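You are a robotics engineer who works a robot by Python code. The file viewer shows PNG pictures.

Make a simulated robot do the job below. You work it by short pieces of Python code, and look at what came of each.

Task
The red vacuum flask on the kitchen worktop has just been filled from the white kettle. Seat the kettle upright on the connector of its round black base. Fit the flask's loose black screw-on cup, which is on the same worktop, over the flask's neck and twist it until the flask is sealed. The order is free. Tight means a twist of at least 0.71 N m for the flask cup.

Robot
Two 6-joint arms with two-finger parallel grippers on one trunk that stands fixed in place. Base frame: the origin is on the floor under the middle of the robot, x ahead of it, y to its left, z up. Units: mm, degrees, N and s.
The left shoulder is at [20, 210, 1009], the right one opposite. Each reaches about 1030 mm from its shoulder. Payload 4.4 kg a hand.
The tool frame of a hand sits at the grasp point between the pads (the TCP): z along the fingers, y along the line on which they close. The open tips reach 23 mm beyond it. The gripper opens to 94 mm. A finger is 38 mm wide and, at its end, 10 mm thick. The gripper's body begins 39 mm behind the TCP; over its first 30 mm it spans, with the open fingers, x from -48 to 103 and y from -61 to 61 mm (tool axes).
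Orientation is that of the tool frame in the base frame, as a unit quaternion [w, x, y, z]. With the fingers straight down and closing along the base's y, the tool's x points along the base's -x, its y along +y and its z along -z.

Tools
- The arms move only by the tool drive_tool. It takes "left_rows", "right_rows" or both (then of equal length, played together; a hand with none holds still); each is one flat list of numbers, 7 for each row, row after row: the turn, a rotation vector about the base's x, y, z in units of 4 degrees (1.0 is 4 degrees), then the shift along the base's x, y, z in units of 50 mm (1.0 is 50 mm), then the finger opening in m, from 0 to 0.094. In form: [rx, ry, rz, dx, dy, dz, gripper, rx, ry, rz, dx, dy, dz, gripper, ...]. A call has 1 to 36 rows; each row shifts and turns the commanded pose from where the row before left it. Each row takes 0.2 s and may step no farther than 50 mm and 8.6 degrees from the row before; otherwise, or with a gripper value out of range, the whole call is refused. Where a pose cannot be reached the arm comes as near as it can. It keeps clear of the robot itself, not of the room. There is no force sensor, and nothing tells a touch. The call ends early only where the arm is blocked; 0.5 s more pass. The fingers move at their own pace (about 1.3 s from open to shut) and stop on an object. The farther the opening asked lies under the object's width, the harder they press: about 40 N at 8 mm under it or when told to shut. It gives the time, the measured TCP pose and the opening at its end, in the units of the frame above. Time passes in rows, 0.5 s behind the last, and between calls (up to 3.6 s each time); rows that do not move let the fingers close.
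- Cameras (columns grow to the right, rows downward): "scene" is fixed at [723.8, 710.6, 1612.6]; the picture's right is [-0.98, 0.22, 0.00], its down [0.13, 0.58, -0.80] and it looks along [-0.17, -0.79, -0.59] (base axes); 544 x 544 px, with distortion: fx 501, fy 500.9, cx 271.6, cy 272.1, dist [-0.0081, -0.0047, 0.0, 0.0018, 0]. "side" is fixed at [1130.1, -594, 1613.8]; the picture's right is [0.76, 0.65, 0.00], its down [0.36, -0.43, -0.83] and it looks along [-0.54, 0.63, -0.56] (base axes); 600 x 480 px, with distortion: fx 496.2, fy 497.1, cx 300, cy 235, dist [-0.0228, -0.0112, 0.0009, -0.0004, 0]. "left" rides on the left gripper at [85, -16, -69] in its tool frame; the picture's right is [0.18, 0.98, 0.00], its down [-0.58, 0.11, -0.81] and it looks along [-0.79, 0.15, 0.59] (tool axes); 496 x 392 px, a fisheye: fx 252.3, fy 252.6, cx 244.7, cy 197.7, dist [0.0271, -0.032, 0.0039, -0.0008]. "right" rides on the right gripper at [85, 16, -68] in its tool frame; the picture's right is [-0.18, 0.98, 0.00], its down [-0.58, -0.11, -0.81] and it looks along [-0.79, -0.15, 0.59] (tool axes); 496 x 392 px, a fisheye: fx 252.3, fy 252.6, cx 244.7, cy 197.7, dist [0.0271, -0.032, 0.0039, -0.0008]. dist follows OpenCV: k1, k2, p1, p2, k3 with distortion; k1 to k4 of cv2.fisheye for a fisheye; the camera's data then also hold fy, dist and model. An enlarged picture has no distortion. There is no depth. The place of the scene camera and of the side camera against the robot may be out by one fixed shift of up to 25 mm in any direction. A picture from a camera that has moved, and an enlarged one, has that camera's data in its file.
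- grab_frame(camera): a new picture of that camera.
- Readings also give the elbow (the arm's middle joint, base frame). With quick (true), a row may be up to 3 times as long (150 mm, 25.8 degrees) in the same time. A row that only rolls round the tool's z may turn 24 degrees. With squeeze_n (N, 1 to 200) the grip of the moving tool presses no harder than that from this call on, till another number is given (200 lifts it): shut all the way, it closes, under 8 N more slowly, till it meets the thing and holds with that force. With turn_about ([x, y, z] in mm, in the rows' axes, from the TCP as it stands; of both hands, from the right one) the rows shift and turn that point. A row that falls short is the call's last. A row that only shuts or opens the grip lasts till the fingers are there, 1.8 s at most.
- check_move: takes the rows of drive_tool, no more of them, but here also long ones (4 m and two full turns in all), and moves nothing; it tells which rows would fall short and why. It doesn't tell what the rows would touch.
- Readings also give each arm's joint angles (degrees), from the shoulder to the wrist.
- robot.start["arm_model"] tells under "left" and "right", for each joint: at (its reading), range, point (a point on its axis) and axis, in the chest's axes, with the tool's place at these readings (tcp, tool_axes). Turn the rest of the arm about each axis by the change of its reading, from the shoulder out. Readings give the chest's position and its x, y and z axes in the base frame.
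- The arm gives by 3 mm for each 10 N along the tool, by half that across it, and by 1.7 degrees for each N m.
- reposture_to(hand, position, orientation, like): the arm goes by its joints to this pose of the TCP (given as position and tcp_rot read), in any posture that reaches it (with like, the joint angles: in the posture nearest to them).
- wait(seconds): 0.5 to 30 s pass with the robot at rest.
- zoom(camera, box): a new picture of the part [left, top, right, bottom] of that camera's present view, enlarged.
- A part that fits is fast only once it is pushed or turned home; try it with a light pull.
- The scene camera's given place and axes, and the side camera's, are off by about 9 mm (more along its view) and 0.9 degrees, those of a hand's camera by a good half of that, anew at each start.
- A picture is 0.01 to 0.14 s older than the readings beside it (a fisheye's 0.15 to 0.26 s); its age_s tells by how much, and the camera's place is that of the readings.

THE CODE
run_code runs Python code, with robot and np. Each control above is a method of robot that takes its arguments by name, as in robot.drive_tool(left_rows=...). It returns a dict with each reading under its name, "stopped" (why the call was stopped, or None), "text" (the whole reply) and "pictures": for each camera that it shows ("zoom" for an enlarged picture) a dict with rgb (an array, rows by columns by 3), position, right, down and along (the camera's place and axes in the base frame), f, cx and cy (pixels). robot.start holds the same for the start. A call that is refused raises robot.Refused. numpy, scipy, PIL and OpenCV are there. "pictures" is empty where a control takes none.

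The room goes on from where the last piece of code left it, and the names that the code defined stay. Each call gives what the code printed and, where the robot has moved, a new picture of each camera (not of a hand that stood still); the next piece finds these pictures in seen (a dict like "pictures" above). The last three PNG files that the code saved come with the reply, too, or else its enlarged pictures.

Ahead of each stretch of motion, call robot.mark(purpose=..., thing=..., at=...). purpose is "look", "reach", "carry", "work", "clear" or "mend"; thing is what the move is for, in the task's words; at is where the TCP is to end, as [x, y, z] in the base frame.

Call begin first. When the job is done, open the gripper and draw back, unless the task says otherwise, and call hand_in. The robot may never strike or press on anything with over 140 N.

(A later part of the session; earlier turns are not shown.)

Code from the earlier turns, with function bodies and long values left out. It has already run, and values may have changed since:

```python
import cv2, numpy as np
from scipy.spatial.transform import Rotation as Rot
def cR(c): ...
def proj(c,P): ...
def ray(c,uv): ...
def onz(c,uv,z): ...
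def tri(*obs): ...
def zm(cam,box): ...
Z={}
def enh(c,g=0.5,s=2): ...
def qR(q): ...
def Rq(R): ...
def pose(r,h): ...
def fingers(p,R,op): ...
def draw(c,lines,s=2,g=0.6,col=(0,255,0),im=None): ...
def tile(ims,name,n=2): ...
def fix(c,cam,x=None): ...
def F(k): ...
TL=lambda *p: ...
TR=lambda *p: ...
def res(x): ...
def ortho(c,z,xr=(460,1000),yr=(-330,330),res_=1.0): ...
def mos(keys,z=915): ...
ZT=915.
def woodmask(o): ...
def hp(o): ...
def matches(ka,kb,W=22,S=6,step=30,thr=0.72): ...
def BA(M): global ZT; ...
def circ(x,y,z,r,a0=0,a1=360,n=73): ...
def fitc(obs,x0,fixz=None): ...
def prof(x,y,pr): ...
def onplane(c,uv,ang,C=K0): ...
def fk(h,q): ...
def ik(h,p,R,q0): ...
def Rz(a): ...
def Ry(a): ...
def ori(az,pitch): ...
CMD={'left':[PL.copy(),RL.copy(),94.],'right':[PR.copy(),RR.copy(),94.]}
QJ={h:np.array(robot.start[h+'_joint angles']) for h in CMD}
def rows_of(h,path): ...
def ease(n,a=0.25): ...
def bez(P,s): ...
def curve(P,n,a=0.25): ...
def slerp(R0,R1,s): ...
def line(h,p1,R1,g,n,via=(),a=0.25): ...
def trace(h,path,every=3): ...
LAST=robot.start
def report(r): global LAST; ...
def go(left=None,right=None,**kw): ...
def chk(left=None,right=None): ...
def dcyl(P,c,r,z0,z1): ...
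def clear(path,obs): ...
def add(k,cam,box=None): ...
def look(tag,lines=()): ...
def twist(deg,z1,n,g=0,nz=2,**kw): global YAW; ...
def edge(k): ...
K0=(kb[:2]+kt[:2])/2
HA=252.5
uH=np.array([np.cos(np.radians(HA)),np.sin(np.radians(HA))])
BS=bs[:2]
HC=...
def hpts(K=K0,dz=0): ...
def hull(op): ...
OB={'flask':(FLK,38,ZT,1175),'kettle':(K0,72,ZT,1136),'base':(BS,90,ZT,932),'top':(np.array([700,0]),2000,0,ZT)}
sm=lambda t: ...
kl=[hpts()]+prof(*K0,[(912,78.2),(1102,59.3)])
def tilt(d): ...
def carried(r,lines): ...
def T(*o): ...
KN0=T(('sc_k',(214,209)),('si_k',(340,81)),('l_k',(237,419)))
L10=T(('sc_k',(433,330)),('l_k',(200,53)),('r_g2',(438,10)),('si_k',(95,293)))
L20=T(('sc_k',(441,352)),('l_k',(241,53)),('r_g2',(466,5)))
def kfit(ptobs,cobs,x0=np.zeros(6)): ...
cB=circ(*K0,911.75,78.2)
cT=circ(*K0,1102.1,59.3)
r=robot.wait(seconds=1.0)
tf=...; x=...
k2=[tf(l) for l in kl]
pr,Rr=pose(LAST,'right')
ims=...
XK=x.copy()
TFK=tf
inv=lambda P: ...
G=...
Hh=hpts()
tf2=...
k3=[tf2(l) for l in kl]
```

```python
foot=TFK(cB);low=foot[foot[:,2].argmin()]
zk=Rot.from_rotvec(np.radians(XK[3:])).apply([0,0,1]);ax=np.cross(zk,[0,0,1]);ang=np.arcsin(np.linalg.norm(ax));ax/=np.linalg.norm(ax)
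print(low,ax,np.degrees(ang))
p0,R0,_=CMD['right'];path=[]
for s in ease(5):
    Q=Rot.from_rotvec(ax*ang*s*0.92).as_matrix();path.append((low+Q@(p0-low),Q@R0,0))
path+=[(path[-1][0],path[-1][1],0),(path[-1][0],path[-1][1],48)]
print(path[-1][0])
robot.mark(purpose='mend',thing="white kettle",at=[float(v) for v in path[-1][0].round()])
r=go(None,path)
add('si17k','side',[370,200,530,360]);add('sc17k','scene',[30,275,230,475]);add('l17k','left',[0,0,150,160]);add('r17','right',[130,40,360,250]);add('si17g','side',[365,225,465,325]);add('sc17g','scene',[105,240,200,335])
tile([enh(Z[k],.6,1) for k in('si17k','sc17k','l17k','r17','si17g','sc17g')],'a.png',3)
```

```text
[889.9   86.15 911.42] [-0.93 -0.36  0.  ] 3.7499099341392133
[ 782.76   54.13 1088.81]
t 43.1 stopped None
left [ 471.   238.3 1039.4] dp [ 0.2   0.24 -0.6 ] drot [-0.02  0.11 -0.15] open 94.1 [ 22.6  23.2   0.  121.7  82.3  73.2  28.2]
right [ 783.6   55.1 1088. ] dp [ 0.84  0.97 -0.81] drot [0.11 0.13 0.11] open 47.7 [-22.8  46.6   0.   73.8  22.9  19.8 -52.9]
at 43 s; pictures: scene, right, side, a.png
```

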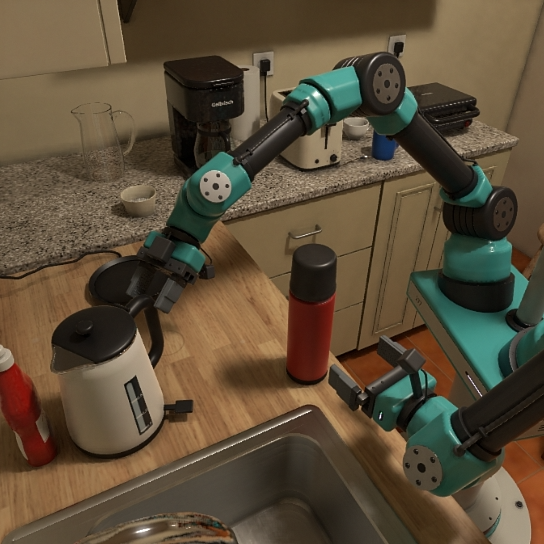

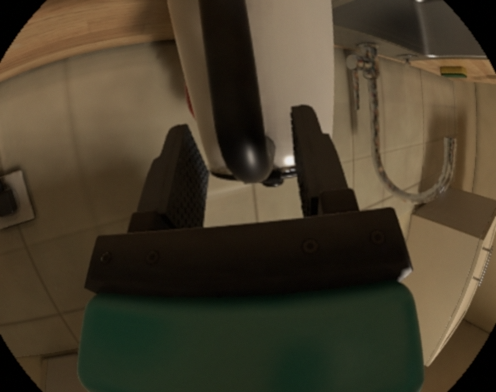

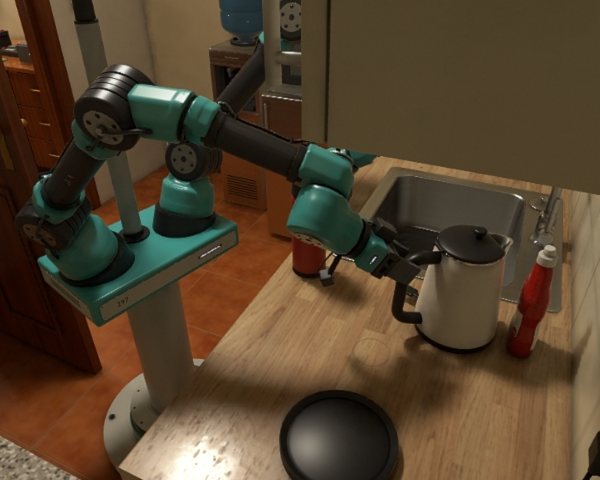

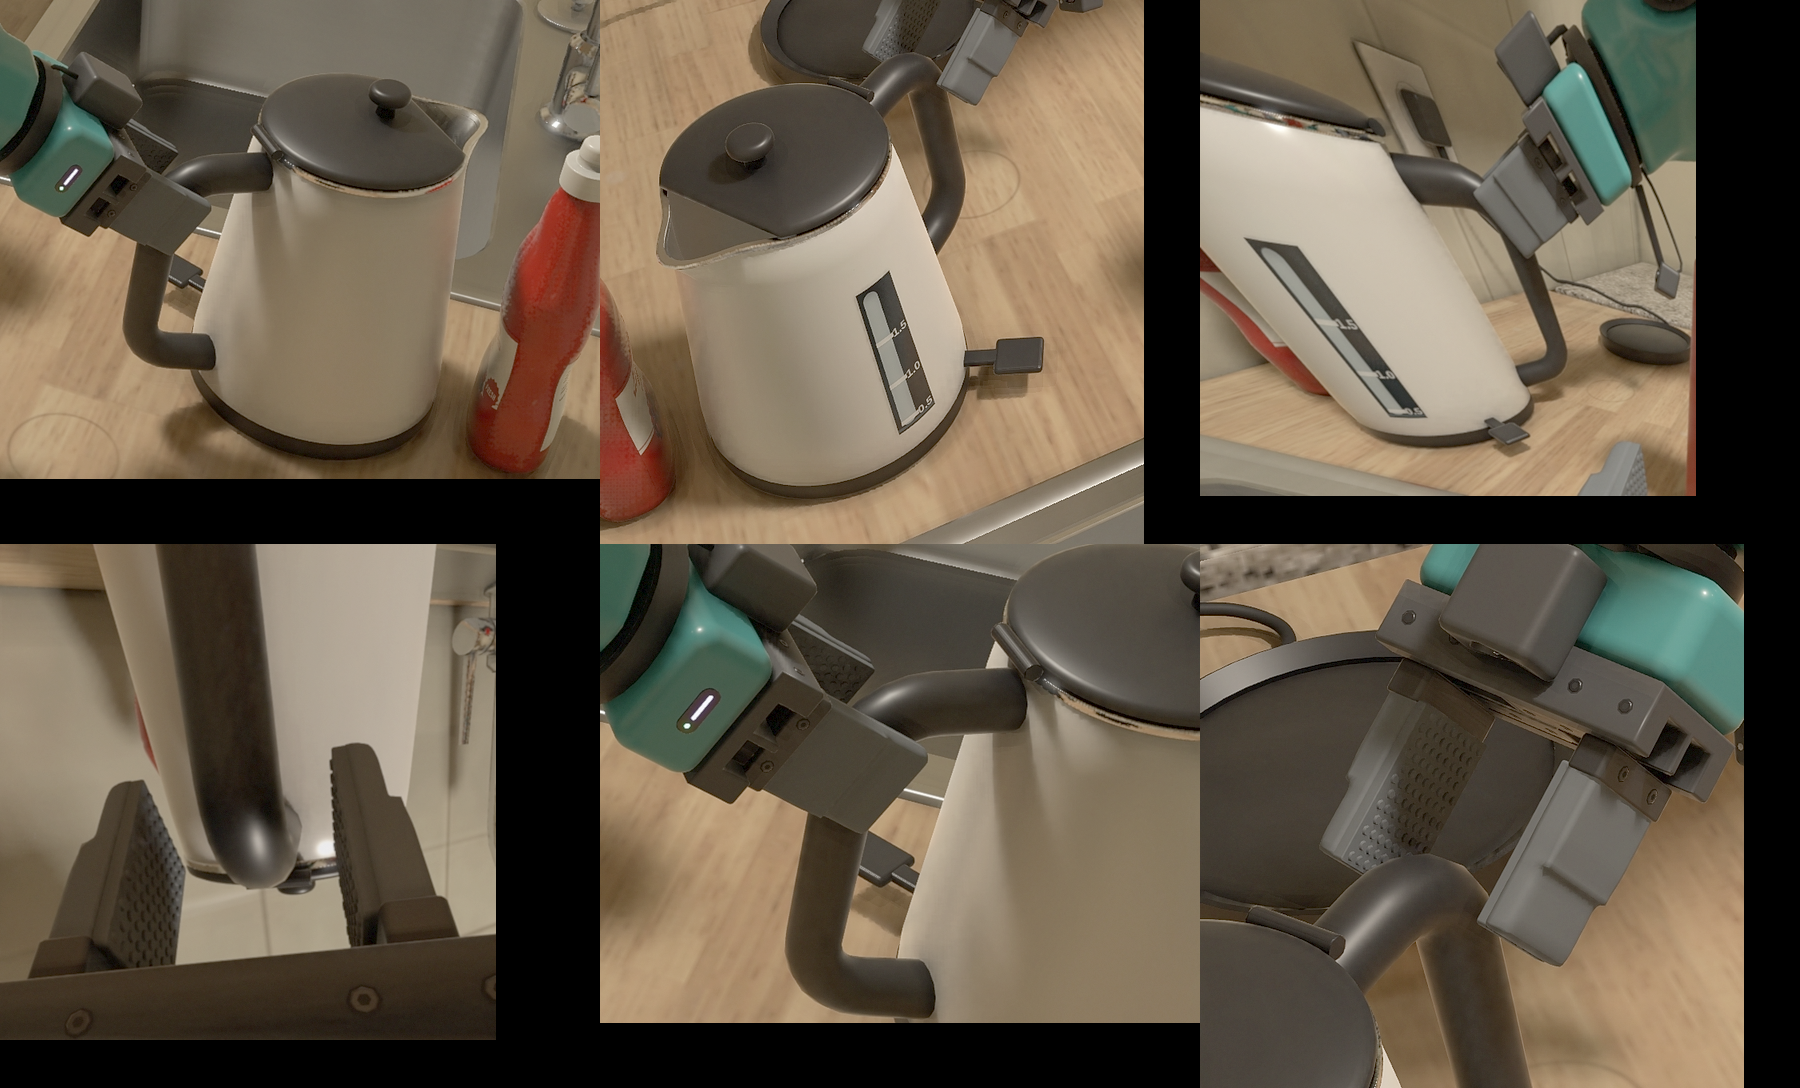

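```python
x,tf=kfit([('si17k',KN0,(389,92)),('sc17k',KN0,(149,139)),('sc17k',L10,(442,337)),('sc17k',L20,(443,369))],
 [('si17k',cB,[(335,459),(280,451),(220,416),(395,442)]),('sc17k',cB,[(215,498),(150,484),(290,478),(345,432)]),('l17k',cB,[(240,446),(190,439),(300,438)]),('si17k',cT,[(330,191),(380,197),(420,191)])],[35,-17,0,0,0,-20])
K1=K0+x[:2];HA1=HA+x[5]
for ang in (HA1-0.7,HA1,HA1+0.7):
    print(round(ang,1))
    print(' si',[onplane(F('si17g'),uv,ang,K1).round(1).tolist() for uv in[(410,156),(360,160),(310,168),(235,300),(224,400)]])
    print(' l ',[onplane(F('l17k'),uv,ang,K1).round(1).tolist() for uv in[(215,177),(245,180),(270,187),(335,280),(353,335)]])
    print(' sc',[onplane(F('sc17g'),uv,ang,K1).round(1).tolist() for uv in[(150,400),(195,355),(230,342),(265,420),(288,530)]])
print('top edge si',[onplane(F('si17g'),uv,HA1,K1).round(1).tolist() for uv in[(405,124),(360,126),(320,128),(285,139),(255,158)]])
print('top edge l',[onplane(F('l17k'),uv,HA1,K1).round(1).tolist() for uv in[(200,153),(230,156),(260,161),(278,169)]])
print('under l',[onplane(F('l17k'),uv,HA1,K1).round(1).tolist() for uv in[(222,202),(250,206),(275,209),(295,228),(315,270)]])
print('outer l',[onplane(F('l17k'),uv,HA1,K1).round(1).tolist() for uv in[(338,255),(352,290),(366,335)]])
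uH1=np.array([np.cos(np.radians(HA1)),np.sin(np.radians(HA1))])
def RZ(r,z): return np.r_[K1+r*uH1,z]
hc=np.array([RZ(*p) for p in HC])
tile([draw(F(k),[hc],2) for k in('si17g','l17k','r17','sc17g')],'a.png',2)
```

```text
pose [ 37.16 -18.11   1.01   0.34   0.17 -18.96] centre [864.22 158.73 910.81] rms 2.0797856930947844
232.8
 si [[59.6, 1085.9], [79.6, 1087.3], [99.2, 1086.9], [121.8, 1028.4], [120.7, 977.7]]
 l  [[66.6, 1091.0], [84.9, 1092.8], [99.8, 1092.0], [124.7, 1039.5], [124.8, 993.0]]
 sc [[78.6, 1090.5], [98.6, 1091.4], [113.1, 1085.2], [121.3, 1048.7], [122.5, 1002.7]]
233.5
 si [[60.1, 1086.5], [80.2, 1088.1], [99.9, 1087.8], [122.6, 1029.7], [121.4, 979.2]]
 l  [[66.5, 1090.9], [84.8, 1092.7], [99.7, 1091.9], [124.7, 1039.1], [124.8, 992.5]]
 sc [[79.5, 1089.4], [99.9, 1090.0], [114.6, 1083.5], [122.9, 1046.8], [124.1, 1000.6]]
234.2
 si [[60.5, 1087.1], [80.8, 1088.9], [100.5, 1088.8], [123.4, 1031.1], [122.2, 980.6]]
 l  [[66.4, 1090.8], [84.7, 1092.6], [99.7, 1091.8], [124.7, 1038.8], [124.8, 992.0]]
 sc [[80.5, 1088.2], [101.2, 1088.5], [116.1, 1081.8], [124.6, 1044.9], [125.8, 998.5]]
top edge si [[64.4, 1101.8], [82.5, 1103.8], [98.3, 1105.6], [111.6, 1102.9], [122.4, 1096.2]]
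top edge l [[64.5, 1100.9], [81.9, 1102.9], [99.8, 1104.1], [109.9, 1102.3]]
under l [[63.2, 1078.6], [80.5, 1079.3], [97.1, 1080.3], [106.5, 1071.1], [110.2, 1044.9]]
outer l [[134.2, 1057.8], [137.5, 1032.6], [138.4, 992.9]]
at 43 s; pictures: none, as the robot has not moved
```

View /workdir/runs/start0/a.png

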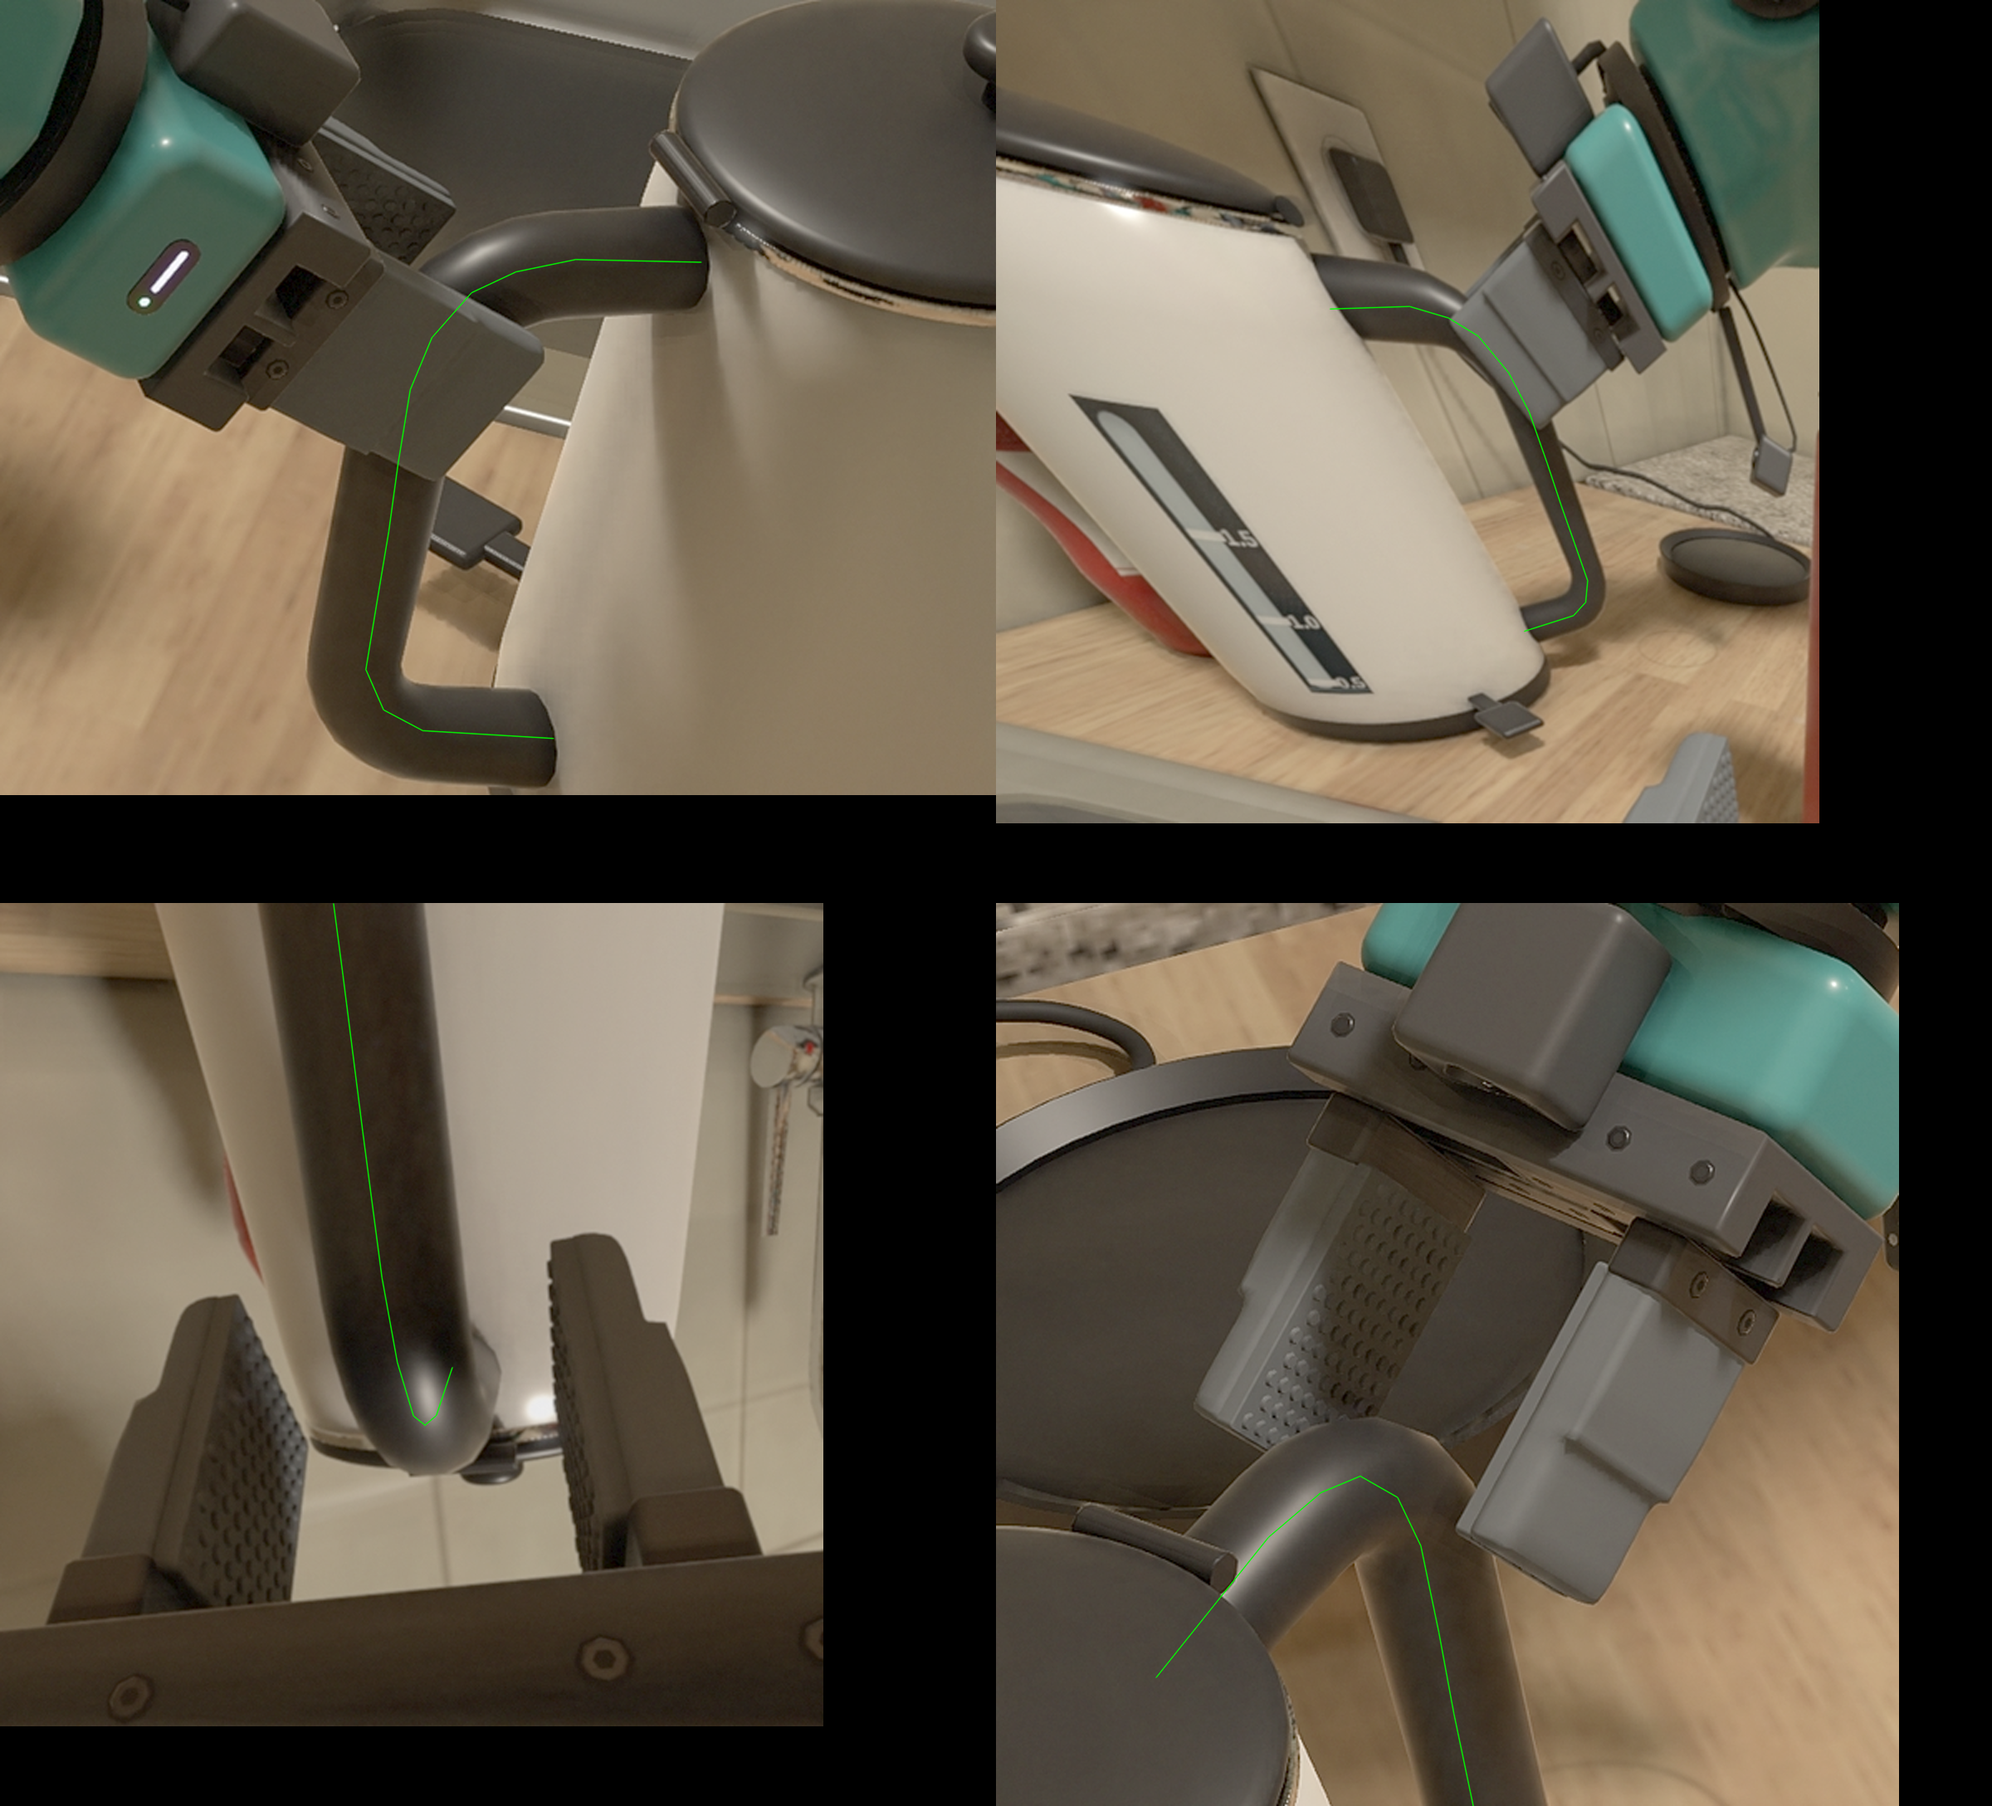

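```python
HA1=233.8;uH1=np.array([np.cos(np.radians(HA1)),np.sin(np.radians(HA1))]);aT=np.array([-uH1[1],uH1[0],0])
HC=np.array([[55,1086],[70,1088],[86,1090.5],[100,1090.5],[111,1086],[119,1075],[122.5,1061],[123,1040],[123,1020],[123,1000],[123,978],[117,964],[106,955],[71,945]],float)
hc=np.array([RZ(*p) for p in HC]);hd=np.concatenate([np.linspace(a,b,5) for a,b in zip(hc[:-1],hc[1:])])
RK2=ori(HA1-180,0);pK2=RZ(97,1079)
p0,R0,_=CMD['right'];n=11;e=ease(n)
Rp=[(bez([p0,RZ(122,1080),pK2],s),slerp(R0,RK2,sm(min(1,(i+1)/(n-1)))),48) for i,s in enumerate(e)]
trace('right',Rp,1)
def palm(p,R):
    q=(hd-p)@R;m=np.abs(q[:,0])<26;m2=(q[:,0]>60)&(q[:,0]<103)
    return round(q[m,2].min()-12+39,1), (round(q[m2,2].min()-12+52,1) if m2.any() else None), round(np.abs(q[(np.abs(q[:,0])<31)&(q[:,2]<35),1]).max(),1)
print([palm(p,R) for p,R,_ in Rp])
OB['kettle']=(K1,65,1040,1115)
clear(Rp,OB)
q=ik('right',pK2,RK2,QJ['right'])[0]
for s in np.linspace(0,1,5):
    q,e=ik('right',pK2+np.r_[(BS-K1)*s,45],RK2,q);print(q.round(),fk('right',q)[2][[3,5]].round().tolist())
print(robot.check_move(right_rows=rows_of('right',Rp))['text'])
```

```text
right max step 4.995012334741831 5.217933533829705
0 [ 783.   55. 1088.] [-23.  47.   0.  74.  26.  19. -56.] 0.0 elb [ 360. -177. 1332.] wr [ 684.  -54. 1187.]
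1 [ 785.   56. 1087.] [-22.  47.   0.  73.  34.  19. -64.] 0.0 elb [ 363. -181. 1329.] wr [ 684.  -58. 1179.]
2 [ 787.   57. 1085.] [-20.  47.   0.  72.  47.  20. -77.] 0.0 elb [ 369. -187. 1323.] wr [ 684.  -62. 1167.]
3 [ 789.   60. 1084.] [-18.  48.   0.  71.  62.  21. -92.] 0.0 elb [ 376. -196. 1315.] wr [ 685.  -66. 1152.]
4 [ 792.   62. 1083.] [ -16.   49.    0.   71.   76.   25. -107.] 0.0 elb [ 384. -205. 1306.] wr [ 686.  -69. 1135.]
5 [ 795.   65. 1081.] [ -14.   50.    0.   71.   88.   29. -118.] 0.0 elb [ 393. -212. 1295.] wr [ 688.  -71. 1119.]
6 [ 798.   69. 1080.] [ -13.   51.    0.   70.   96.   33. -126.] 0.0 elb [ 401. -216. 1284.] wr [ 691.  -71. 1104.]
7 [ 801.   73. 1080.] [ -12.   53.    0.   70.  101.   37. -131.] 0.0 elb [ 408. -217. 1274.] wr [ 695.  -69. 1091.]
8 [ 804.   76. 1079.] [ -12.   54.    0.   69.  104.   39. -134.] 0.0 elb [ 413. -216. 1267.] wr [ 699.  -66. 1082.]
9 [ 806.   79. 1079.] [ -12.   54.    0.   69.  105.   40. -135.] 0.0 elb [ 415. -214. 1263.] wr [ 702.  -64. 1079.]
10 [ 807.   80. 1079.] [ -12.   54.    0.   68.  105.   40. -134.] 0.0 elb [ 416. -213. 1262.] wr [ 702.  -62. 1079.]
[(np.float64(45.3), np.float64(91.2), np.float64(2.2)), (np.float64(43.1), np.float64(86.3), np.float64(1.9)), (np.float64(39.4), np.float64(76.3), np.float64(1.6)), (np.float64(35.2), np.float64(67.5), np.float64(1.3)), (np.float64(30.6), np.float64(56.3), np.float64(1.1)), (np.float64(25.3), np.float64(46.5), np.float64(0.8)), (np.float64(18.9), np.float64(36.8), np.float64(0.6)), (np.float64(12.6), np.float64(27.7), np.float64(0.3)), (np.float64(6.7), np.float64(20.0), np.float64(0.1)), (np.float64(2.9), np.float64(15.5), np.float64(0.0)), (np.float64(1.4), np.float64(14.0), np.float64(0.0))]
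flask [126, 128, 130, 133, 135, 138, 139, 141, 142, 143, 143]
kettle [38, 37, 34, 32, 29, 27, 24, 20, 17, 14, 12]
base [136, 133, 129, 126, 120, 113, 110, 109, 110, 111, 112]
top [113, 108, 101, 93, 85, 78, 73, 69, 67, 66, 66]
[ -14.   52.    0.   67.  101.   38. -128.] [[402.0, -212.0, 1283.0], [702.0, -62.0, 1124.0]]
[  -7.   47.    0.   71.   96.   43. -126.] [[389.0, -264.0, 1295.0], [699.0, -152.0, 1124.0]]
[  -1.   44.    0.   72.   91.   49. -123.] [[375.0, -311.0, 1300.0], [695.0, -242.0, 1124.0]]
[   6.   42.    0.   70.   86.   55. -119.] [[363.0, -352.0, 1296.0], [692.0, -332.0, 1124.0]]
[  13.   42.    0.   66.   81.   62. -114.] [[355.0, -389.0, 1285.0], [688.0, -422.0, 1124.0]]
every row is in reach
at 43 s; pictures: scene, side
```

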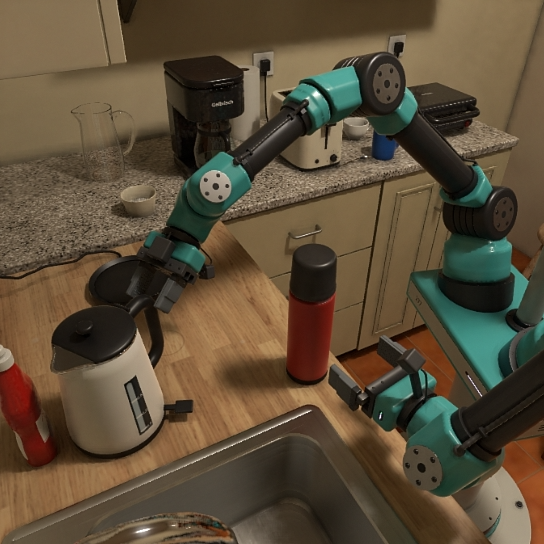

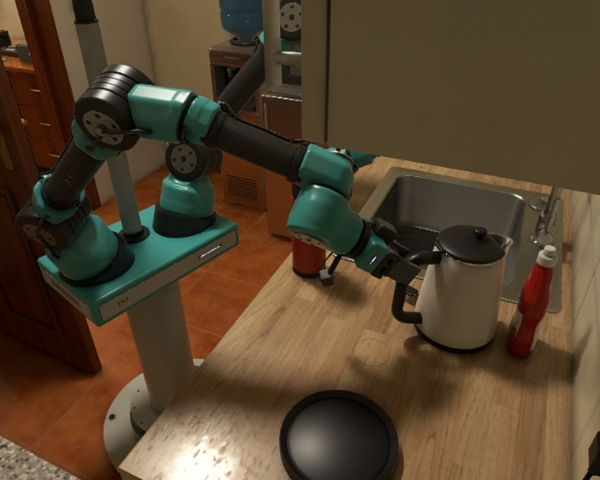

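```python
robot.mark(purpose='mend',thing="white kettle",at=[float(v) for v in pK2.round()])
r=go(None,Rp)
def lookk(t,lines=()):
    add('sik'+t,'side',[360,200,520,360]);add('sck'+t,'scene',[30,265,230,465]);add('lk'+t,'left',[0,0,150,160]);add('rk'+t,'right')
    tile([draw(F(k+t),lines,1) for k in('sik','sck','lk','rk')],'a.png',2)
lookk('18',[hc])
print(palm(*pose(r,'right')))
```

```text
t 45.7 stopped None
left [ 471.1  238.3 1039.4] dp [ 0.3   0.24 -0.6 ] drot [-0.02  0.11 -0.29] open 94.1 [ 22.6  23.2   0.  121.7  82.3  73.2  28.2]
right [ 807.8   80.3 1078.4] dp [ 0.87 -0.16 -0.6 ] drot [ 0.  -0.   0.2] open 47.7 [ -11.8   54.5    0.    68.2  104.5   40.1 -134.1]
(np.float64(1.0), np.float64(13.6), np.float64(0.9))
at 46 s; pictures: scene, right, side, a.png
```

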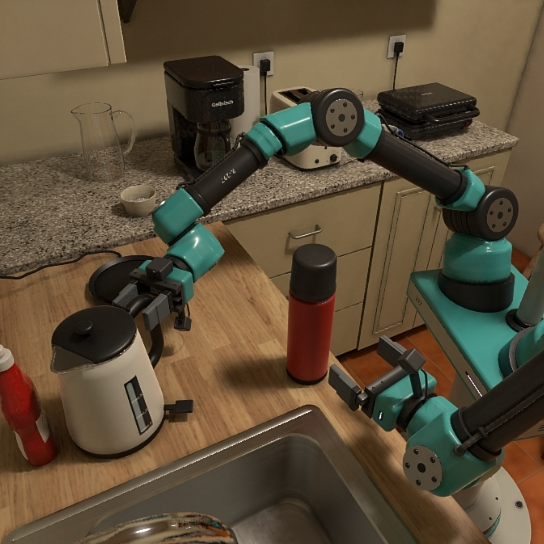

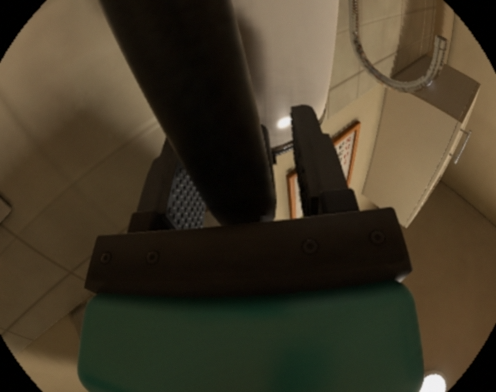

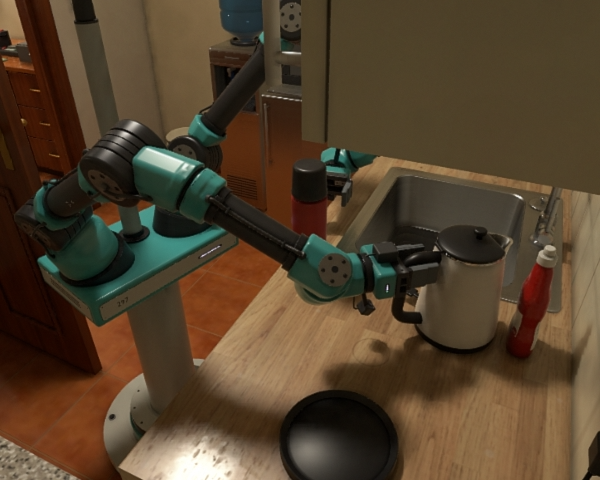

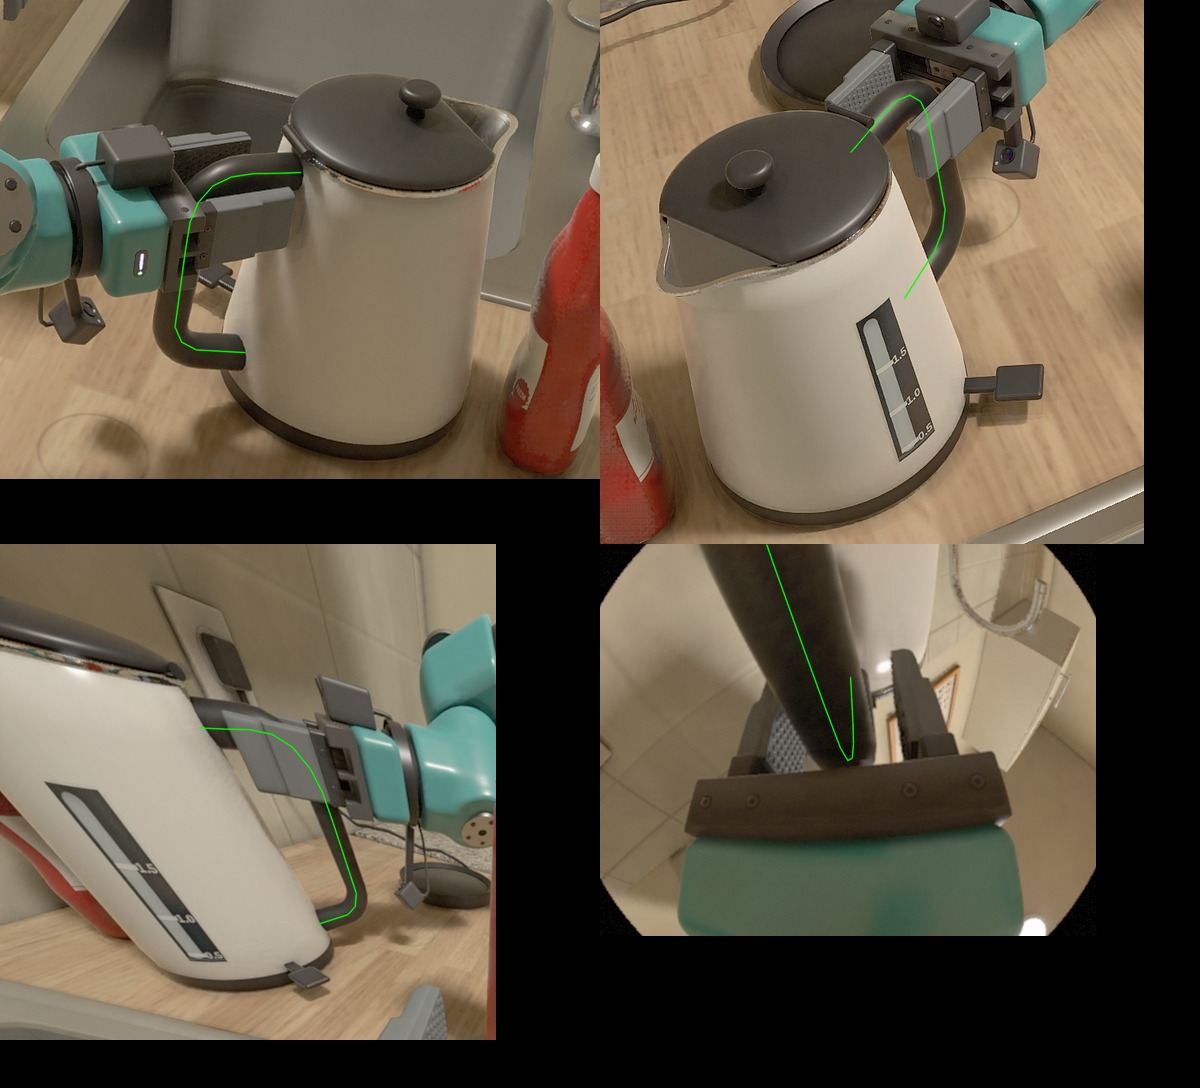

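```python
r=go(None,[(pK2,RK2,0)],squeeze_n=200)
RG=r;pg,Rg=pose(RG,'right')
add('rk19','right');add('lk19','left',[0,0,150,160])
robot.mark(purpose='carry',thing="white kettle",at=[float(v) for v in (pK2+np.r_[BS-K1,16]).round()])
Rp=[(pK2+[0,0,16*s],tilt(2*min(1,2*s))@RK2,0) for s in ease(6)]
r=go(None,Rp)
kl=[hc]+prof(*K1,[(911.75,78.2),(1102.1,59.3)])
lookk('20',carried(r,kl))
```

```text
t 46.5 stopped None
left [ 471.   238.3 1039.4] dp [ 0.2   0.24 -0.6 ] drot [-0.07  0.04 -0.11] open 94.1 [ 22.6  23.2   0.  121.7  82.3  73.2  28.2]
right [ 807.9   80.3 1078.4] dp [ 0.97 -0.16 -0.6 ] drot [ 0.07  0.04 -0.09] open 24.0 [ -11.8   54.5    0.    68.3  104.8   39.9 -134.2]
t 48.2 stopped None
left [ 471.2  238.3 1039.3] dp [ 0.4   0.24 -0.7 ] drot [-0.02  0.11  0.07] open 94.1 [ 22.6  23.2   0.  121.7  82.3  73.2  28.2]
right [ 807.7   80.3 1092.8] dp [ 0.77 -0.16 -2.2 ] drot [-1.1   0.71 -0.09] open 23.4 [ -12.2   53.6    0.    68.1  105.    39.8 -133.9]
at 48 s; pictures: scene, right, side, a.png
```

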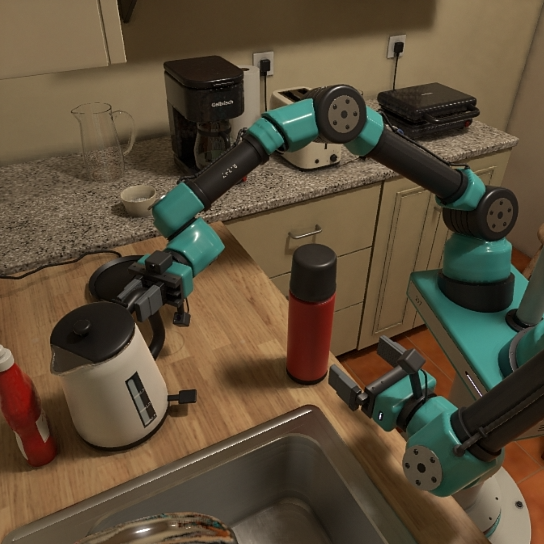

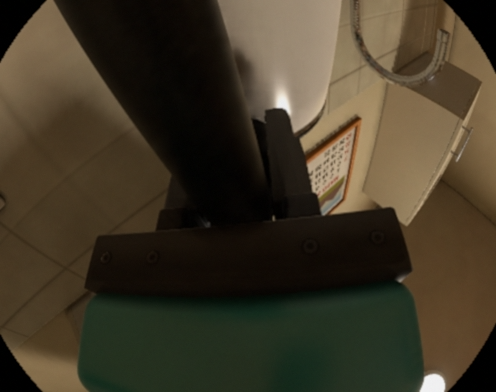

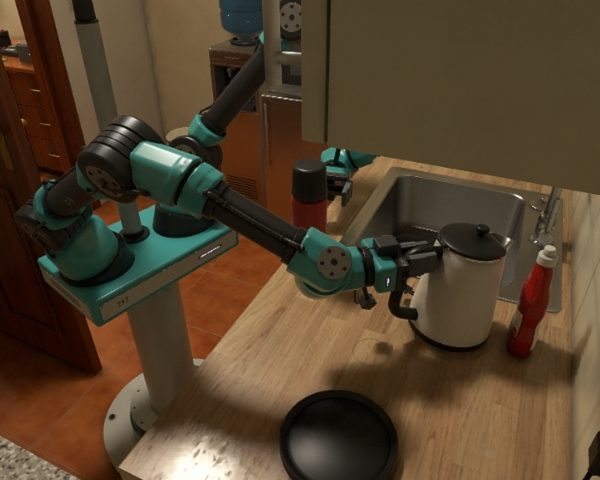

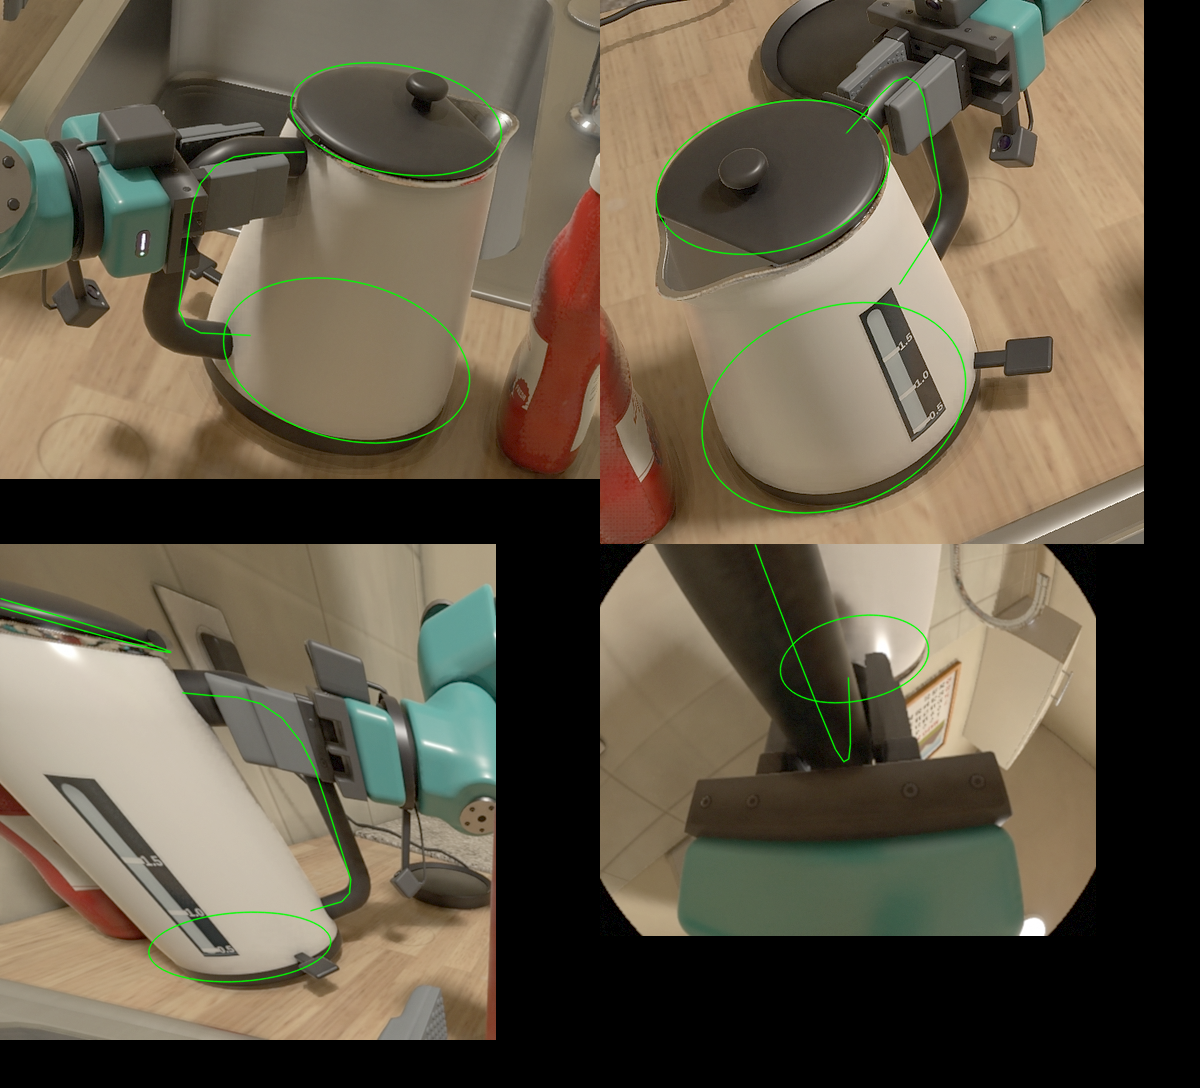

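```python
add('lk20g','left',[70,20,130,90]);add('sik20g','side',[365,215,465,315])
x20,tf20=kfit([('sik20',KN0,(427,85)),('sck20',KN0,(143,166)),('sck20',L10,(450,337)),('sck20',L20,(452,368)),('lk20',G[0],(45,231)),('lk20',G[1],(95,234)),('lk20',G[2],(203,411)),('lk20',G[3],(240,411))],
 [('sik20',cB,[(350,454),(290,443),(235,408),(410,440)]),('sck20',cB,[(225,505),(160,492),(300,485),(355,437)]),('sik20',cT,[(370,182),(420,188),(460,183)])],[35,-17,0,0,0,-20])
def ksum(x,tf,r=None):
    f=tf(cB);zk=Rot.from_rotvec(np.radians(x[3:])).apply([0,0,1])
    print('foot centre',f[:-1].mean(0),'z range',f[:,2].min().round(1),f[:,2].max().round(1),'lean fwd',np.degrees(-zk[:2]@uH1).round(2),'lean side',np.degrees(zk@aT).round(2))
ksum(x20,tf20)
h0=np.c_[K0+HC[:,:1]*uH,HC[:,1]]
p,R=pose(LAST,'right');print(np.c_[(tf20(h0)-p)@R,(hc-pg)@Rg])
k3=[tf20(h0),tf20(cB),tf20(cT)]
tile([draw(F(k),k3,1) for k in('sik20','sck20','lk20','rk20','lk20g','sik20g')],'a.png',3)
```

```text
pose [ 29.66 -28.12   7.24  -3.35   2.24 -17.82] centre [856.72 148.72 917.04] rms 1.9646496115717635
foot centre [856.82 148.82 918.98] z range 913.5 924.5 lean fwd 3.98 lean side 0.45
[[ -3.32  -1.33  41.6   -7.57   0.95  41.56]
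 [ -6.54  -1.61  26.82  -9.58   0.93  26.56]
 [-10.33  -1.9   11.08 -12.09   0.91  10.56]
 [-11.47  -2.14  -2.87 -12.1    0.89  -3.44]
 [ -7.88  -2.29 -14.2   -7.61   0.87 -14.44]
 [  2.43  -2.33 -23.07   3.39   0.84 -22.45]
 [ 16.1   -2.26 -27.7   17.38   0.82 -25.96]
 [ 36.99  -2.08 -29.91  38.38   0.79 -26.47]
 [ 56.92  -1.89 -31.54  58.38   0.76 -26.48]
 [ 76.86  -1.71 -33.17  78.38   0.74 -26.5 ]
 [ 98.78  -1.51 -34.96 100.38   0.71 -26.51]
 [113.22  -1.28 -30.13 114.39   0.7  -20.52]
 [123.09  -1.01 -19.9  123.39   0.71  -9.53]
 [135.9   -0.32  14.17 133.42   0.75  25.47]]
at 48 s; pictures: a.png
```

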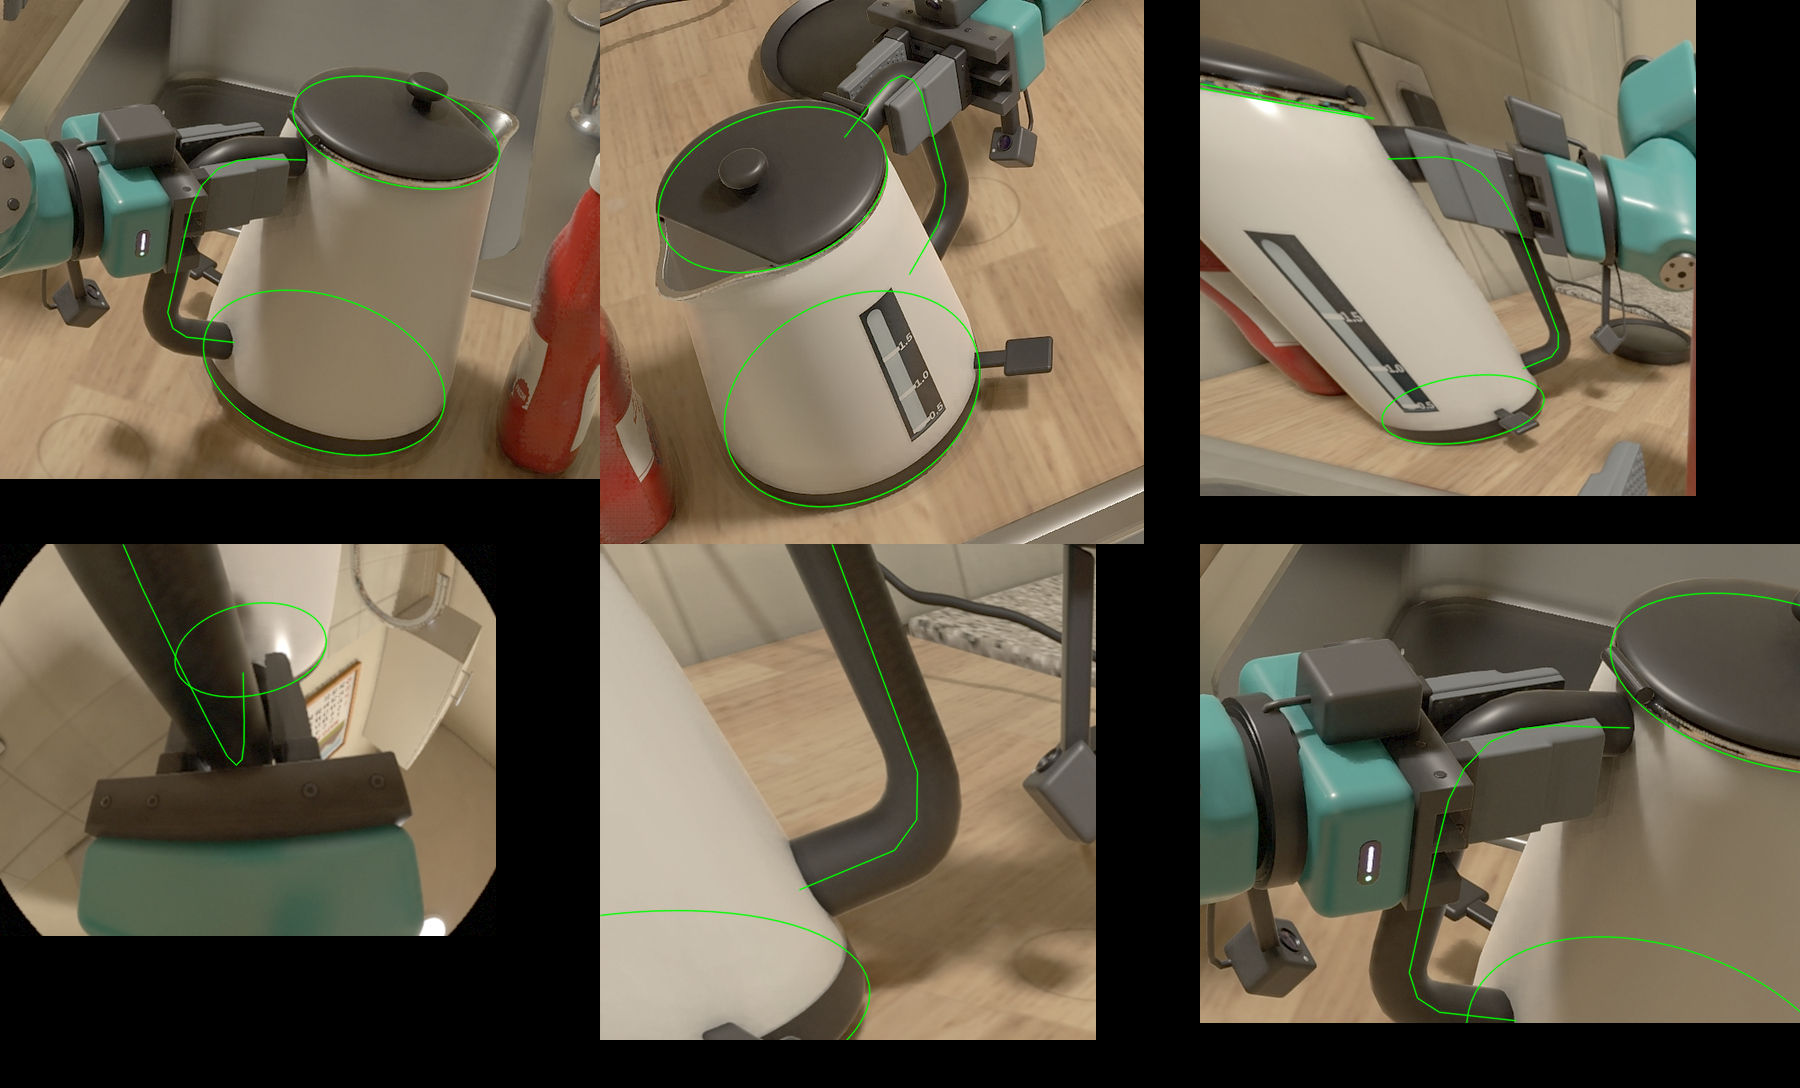

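```python
p0,R0,_=CMD['right']
Rp=[(p0+np.r_[uH1*8,10]*s,tilt(4.3*s)@R0,0) for s in ease(6)]
R20=LAST
r=go(None,Rp)
def carried2(r,r0,lines):
    p,R=pose(r,'right');p0,R0=pose(r0,'right');return [p+(l-p0)@R0@R.T for l in lines]
lookk('21',carried2(r,R20,k3))
def imdiff(a,b):
    A=Z[a]['rgb'];B=Z[b]['rgb'];return np.dstack([A[...,0],B[...,1],B[...,2]])
def hedge(k):
    im=cv2.GaussianBlur(Z[k]['rgb'].astype(np.float32).mean(2),(0,0),1);out=[]
    for row in(10,50,90):
        d=np.diff(im[row]);out.append((int(d[30:170].argmin()+30),int(d[190:290].argmax()+190)))
    return out
for k in('rk19','rk20','rk21'):print(k,hedge(k))
```

```text
t 49.9 stopped None
left [ 471.3  238.3 1039.3] dp [ 0.5   0.24 -0.7 ] drot [-0.07  0.04 -0.11] open 94.1 [ 22.6  23.2   0.  121.7  82.3  73.2  28.2]
right [ 803.5   73.7 1103.1] dp [ 1.3 -0.3 -1.9] drot [-0.61  0.26  0.08] open 23.7 [ -11.1   53.3    0.    69.8  110.4   44.7 -139. ]
rk19 [(92, 224), (111, 235), (132, 245)]
rk20 [(58, 219), (83, 230), (109, 274)]
rk21 [(98, 214), (52, 235), (84, 275)]
at 50 s; pictures: scene, right, side, a.png
```

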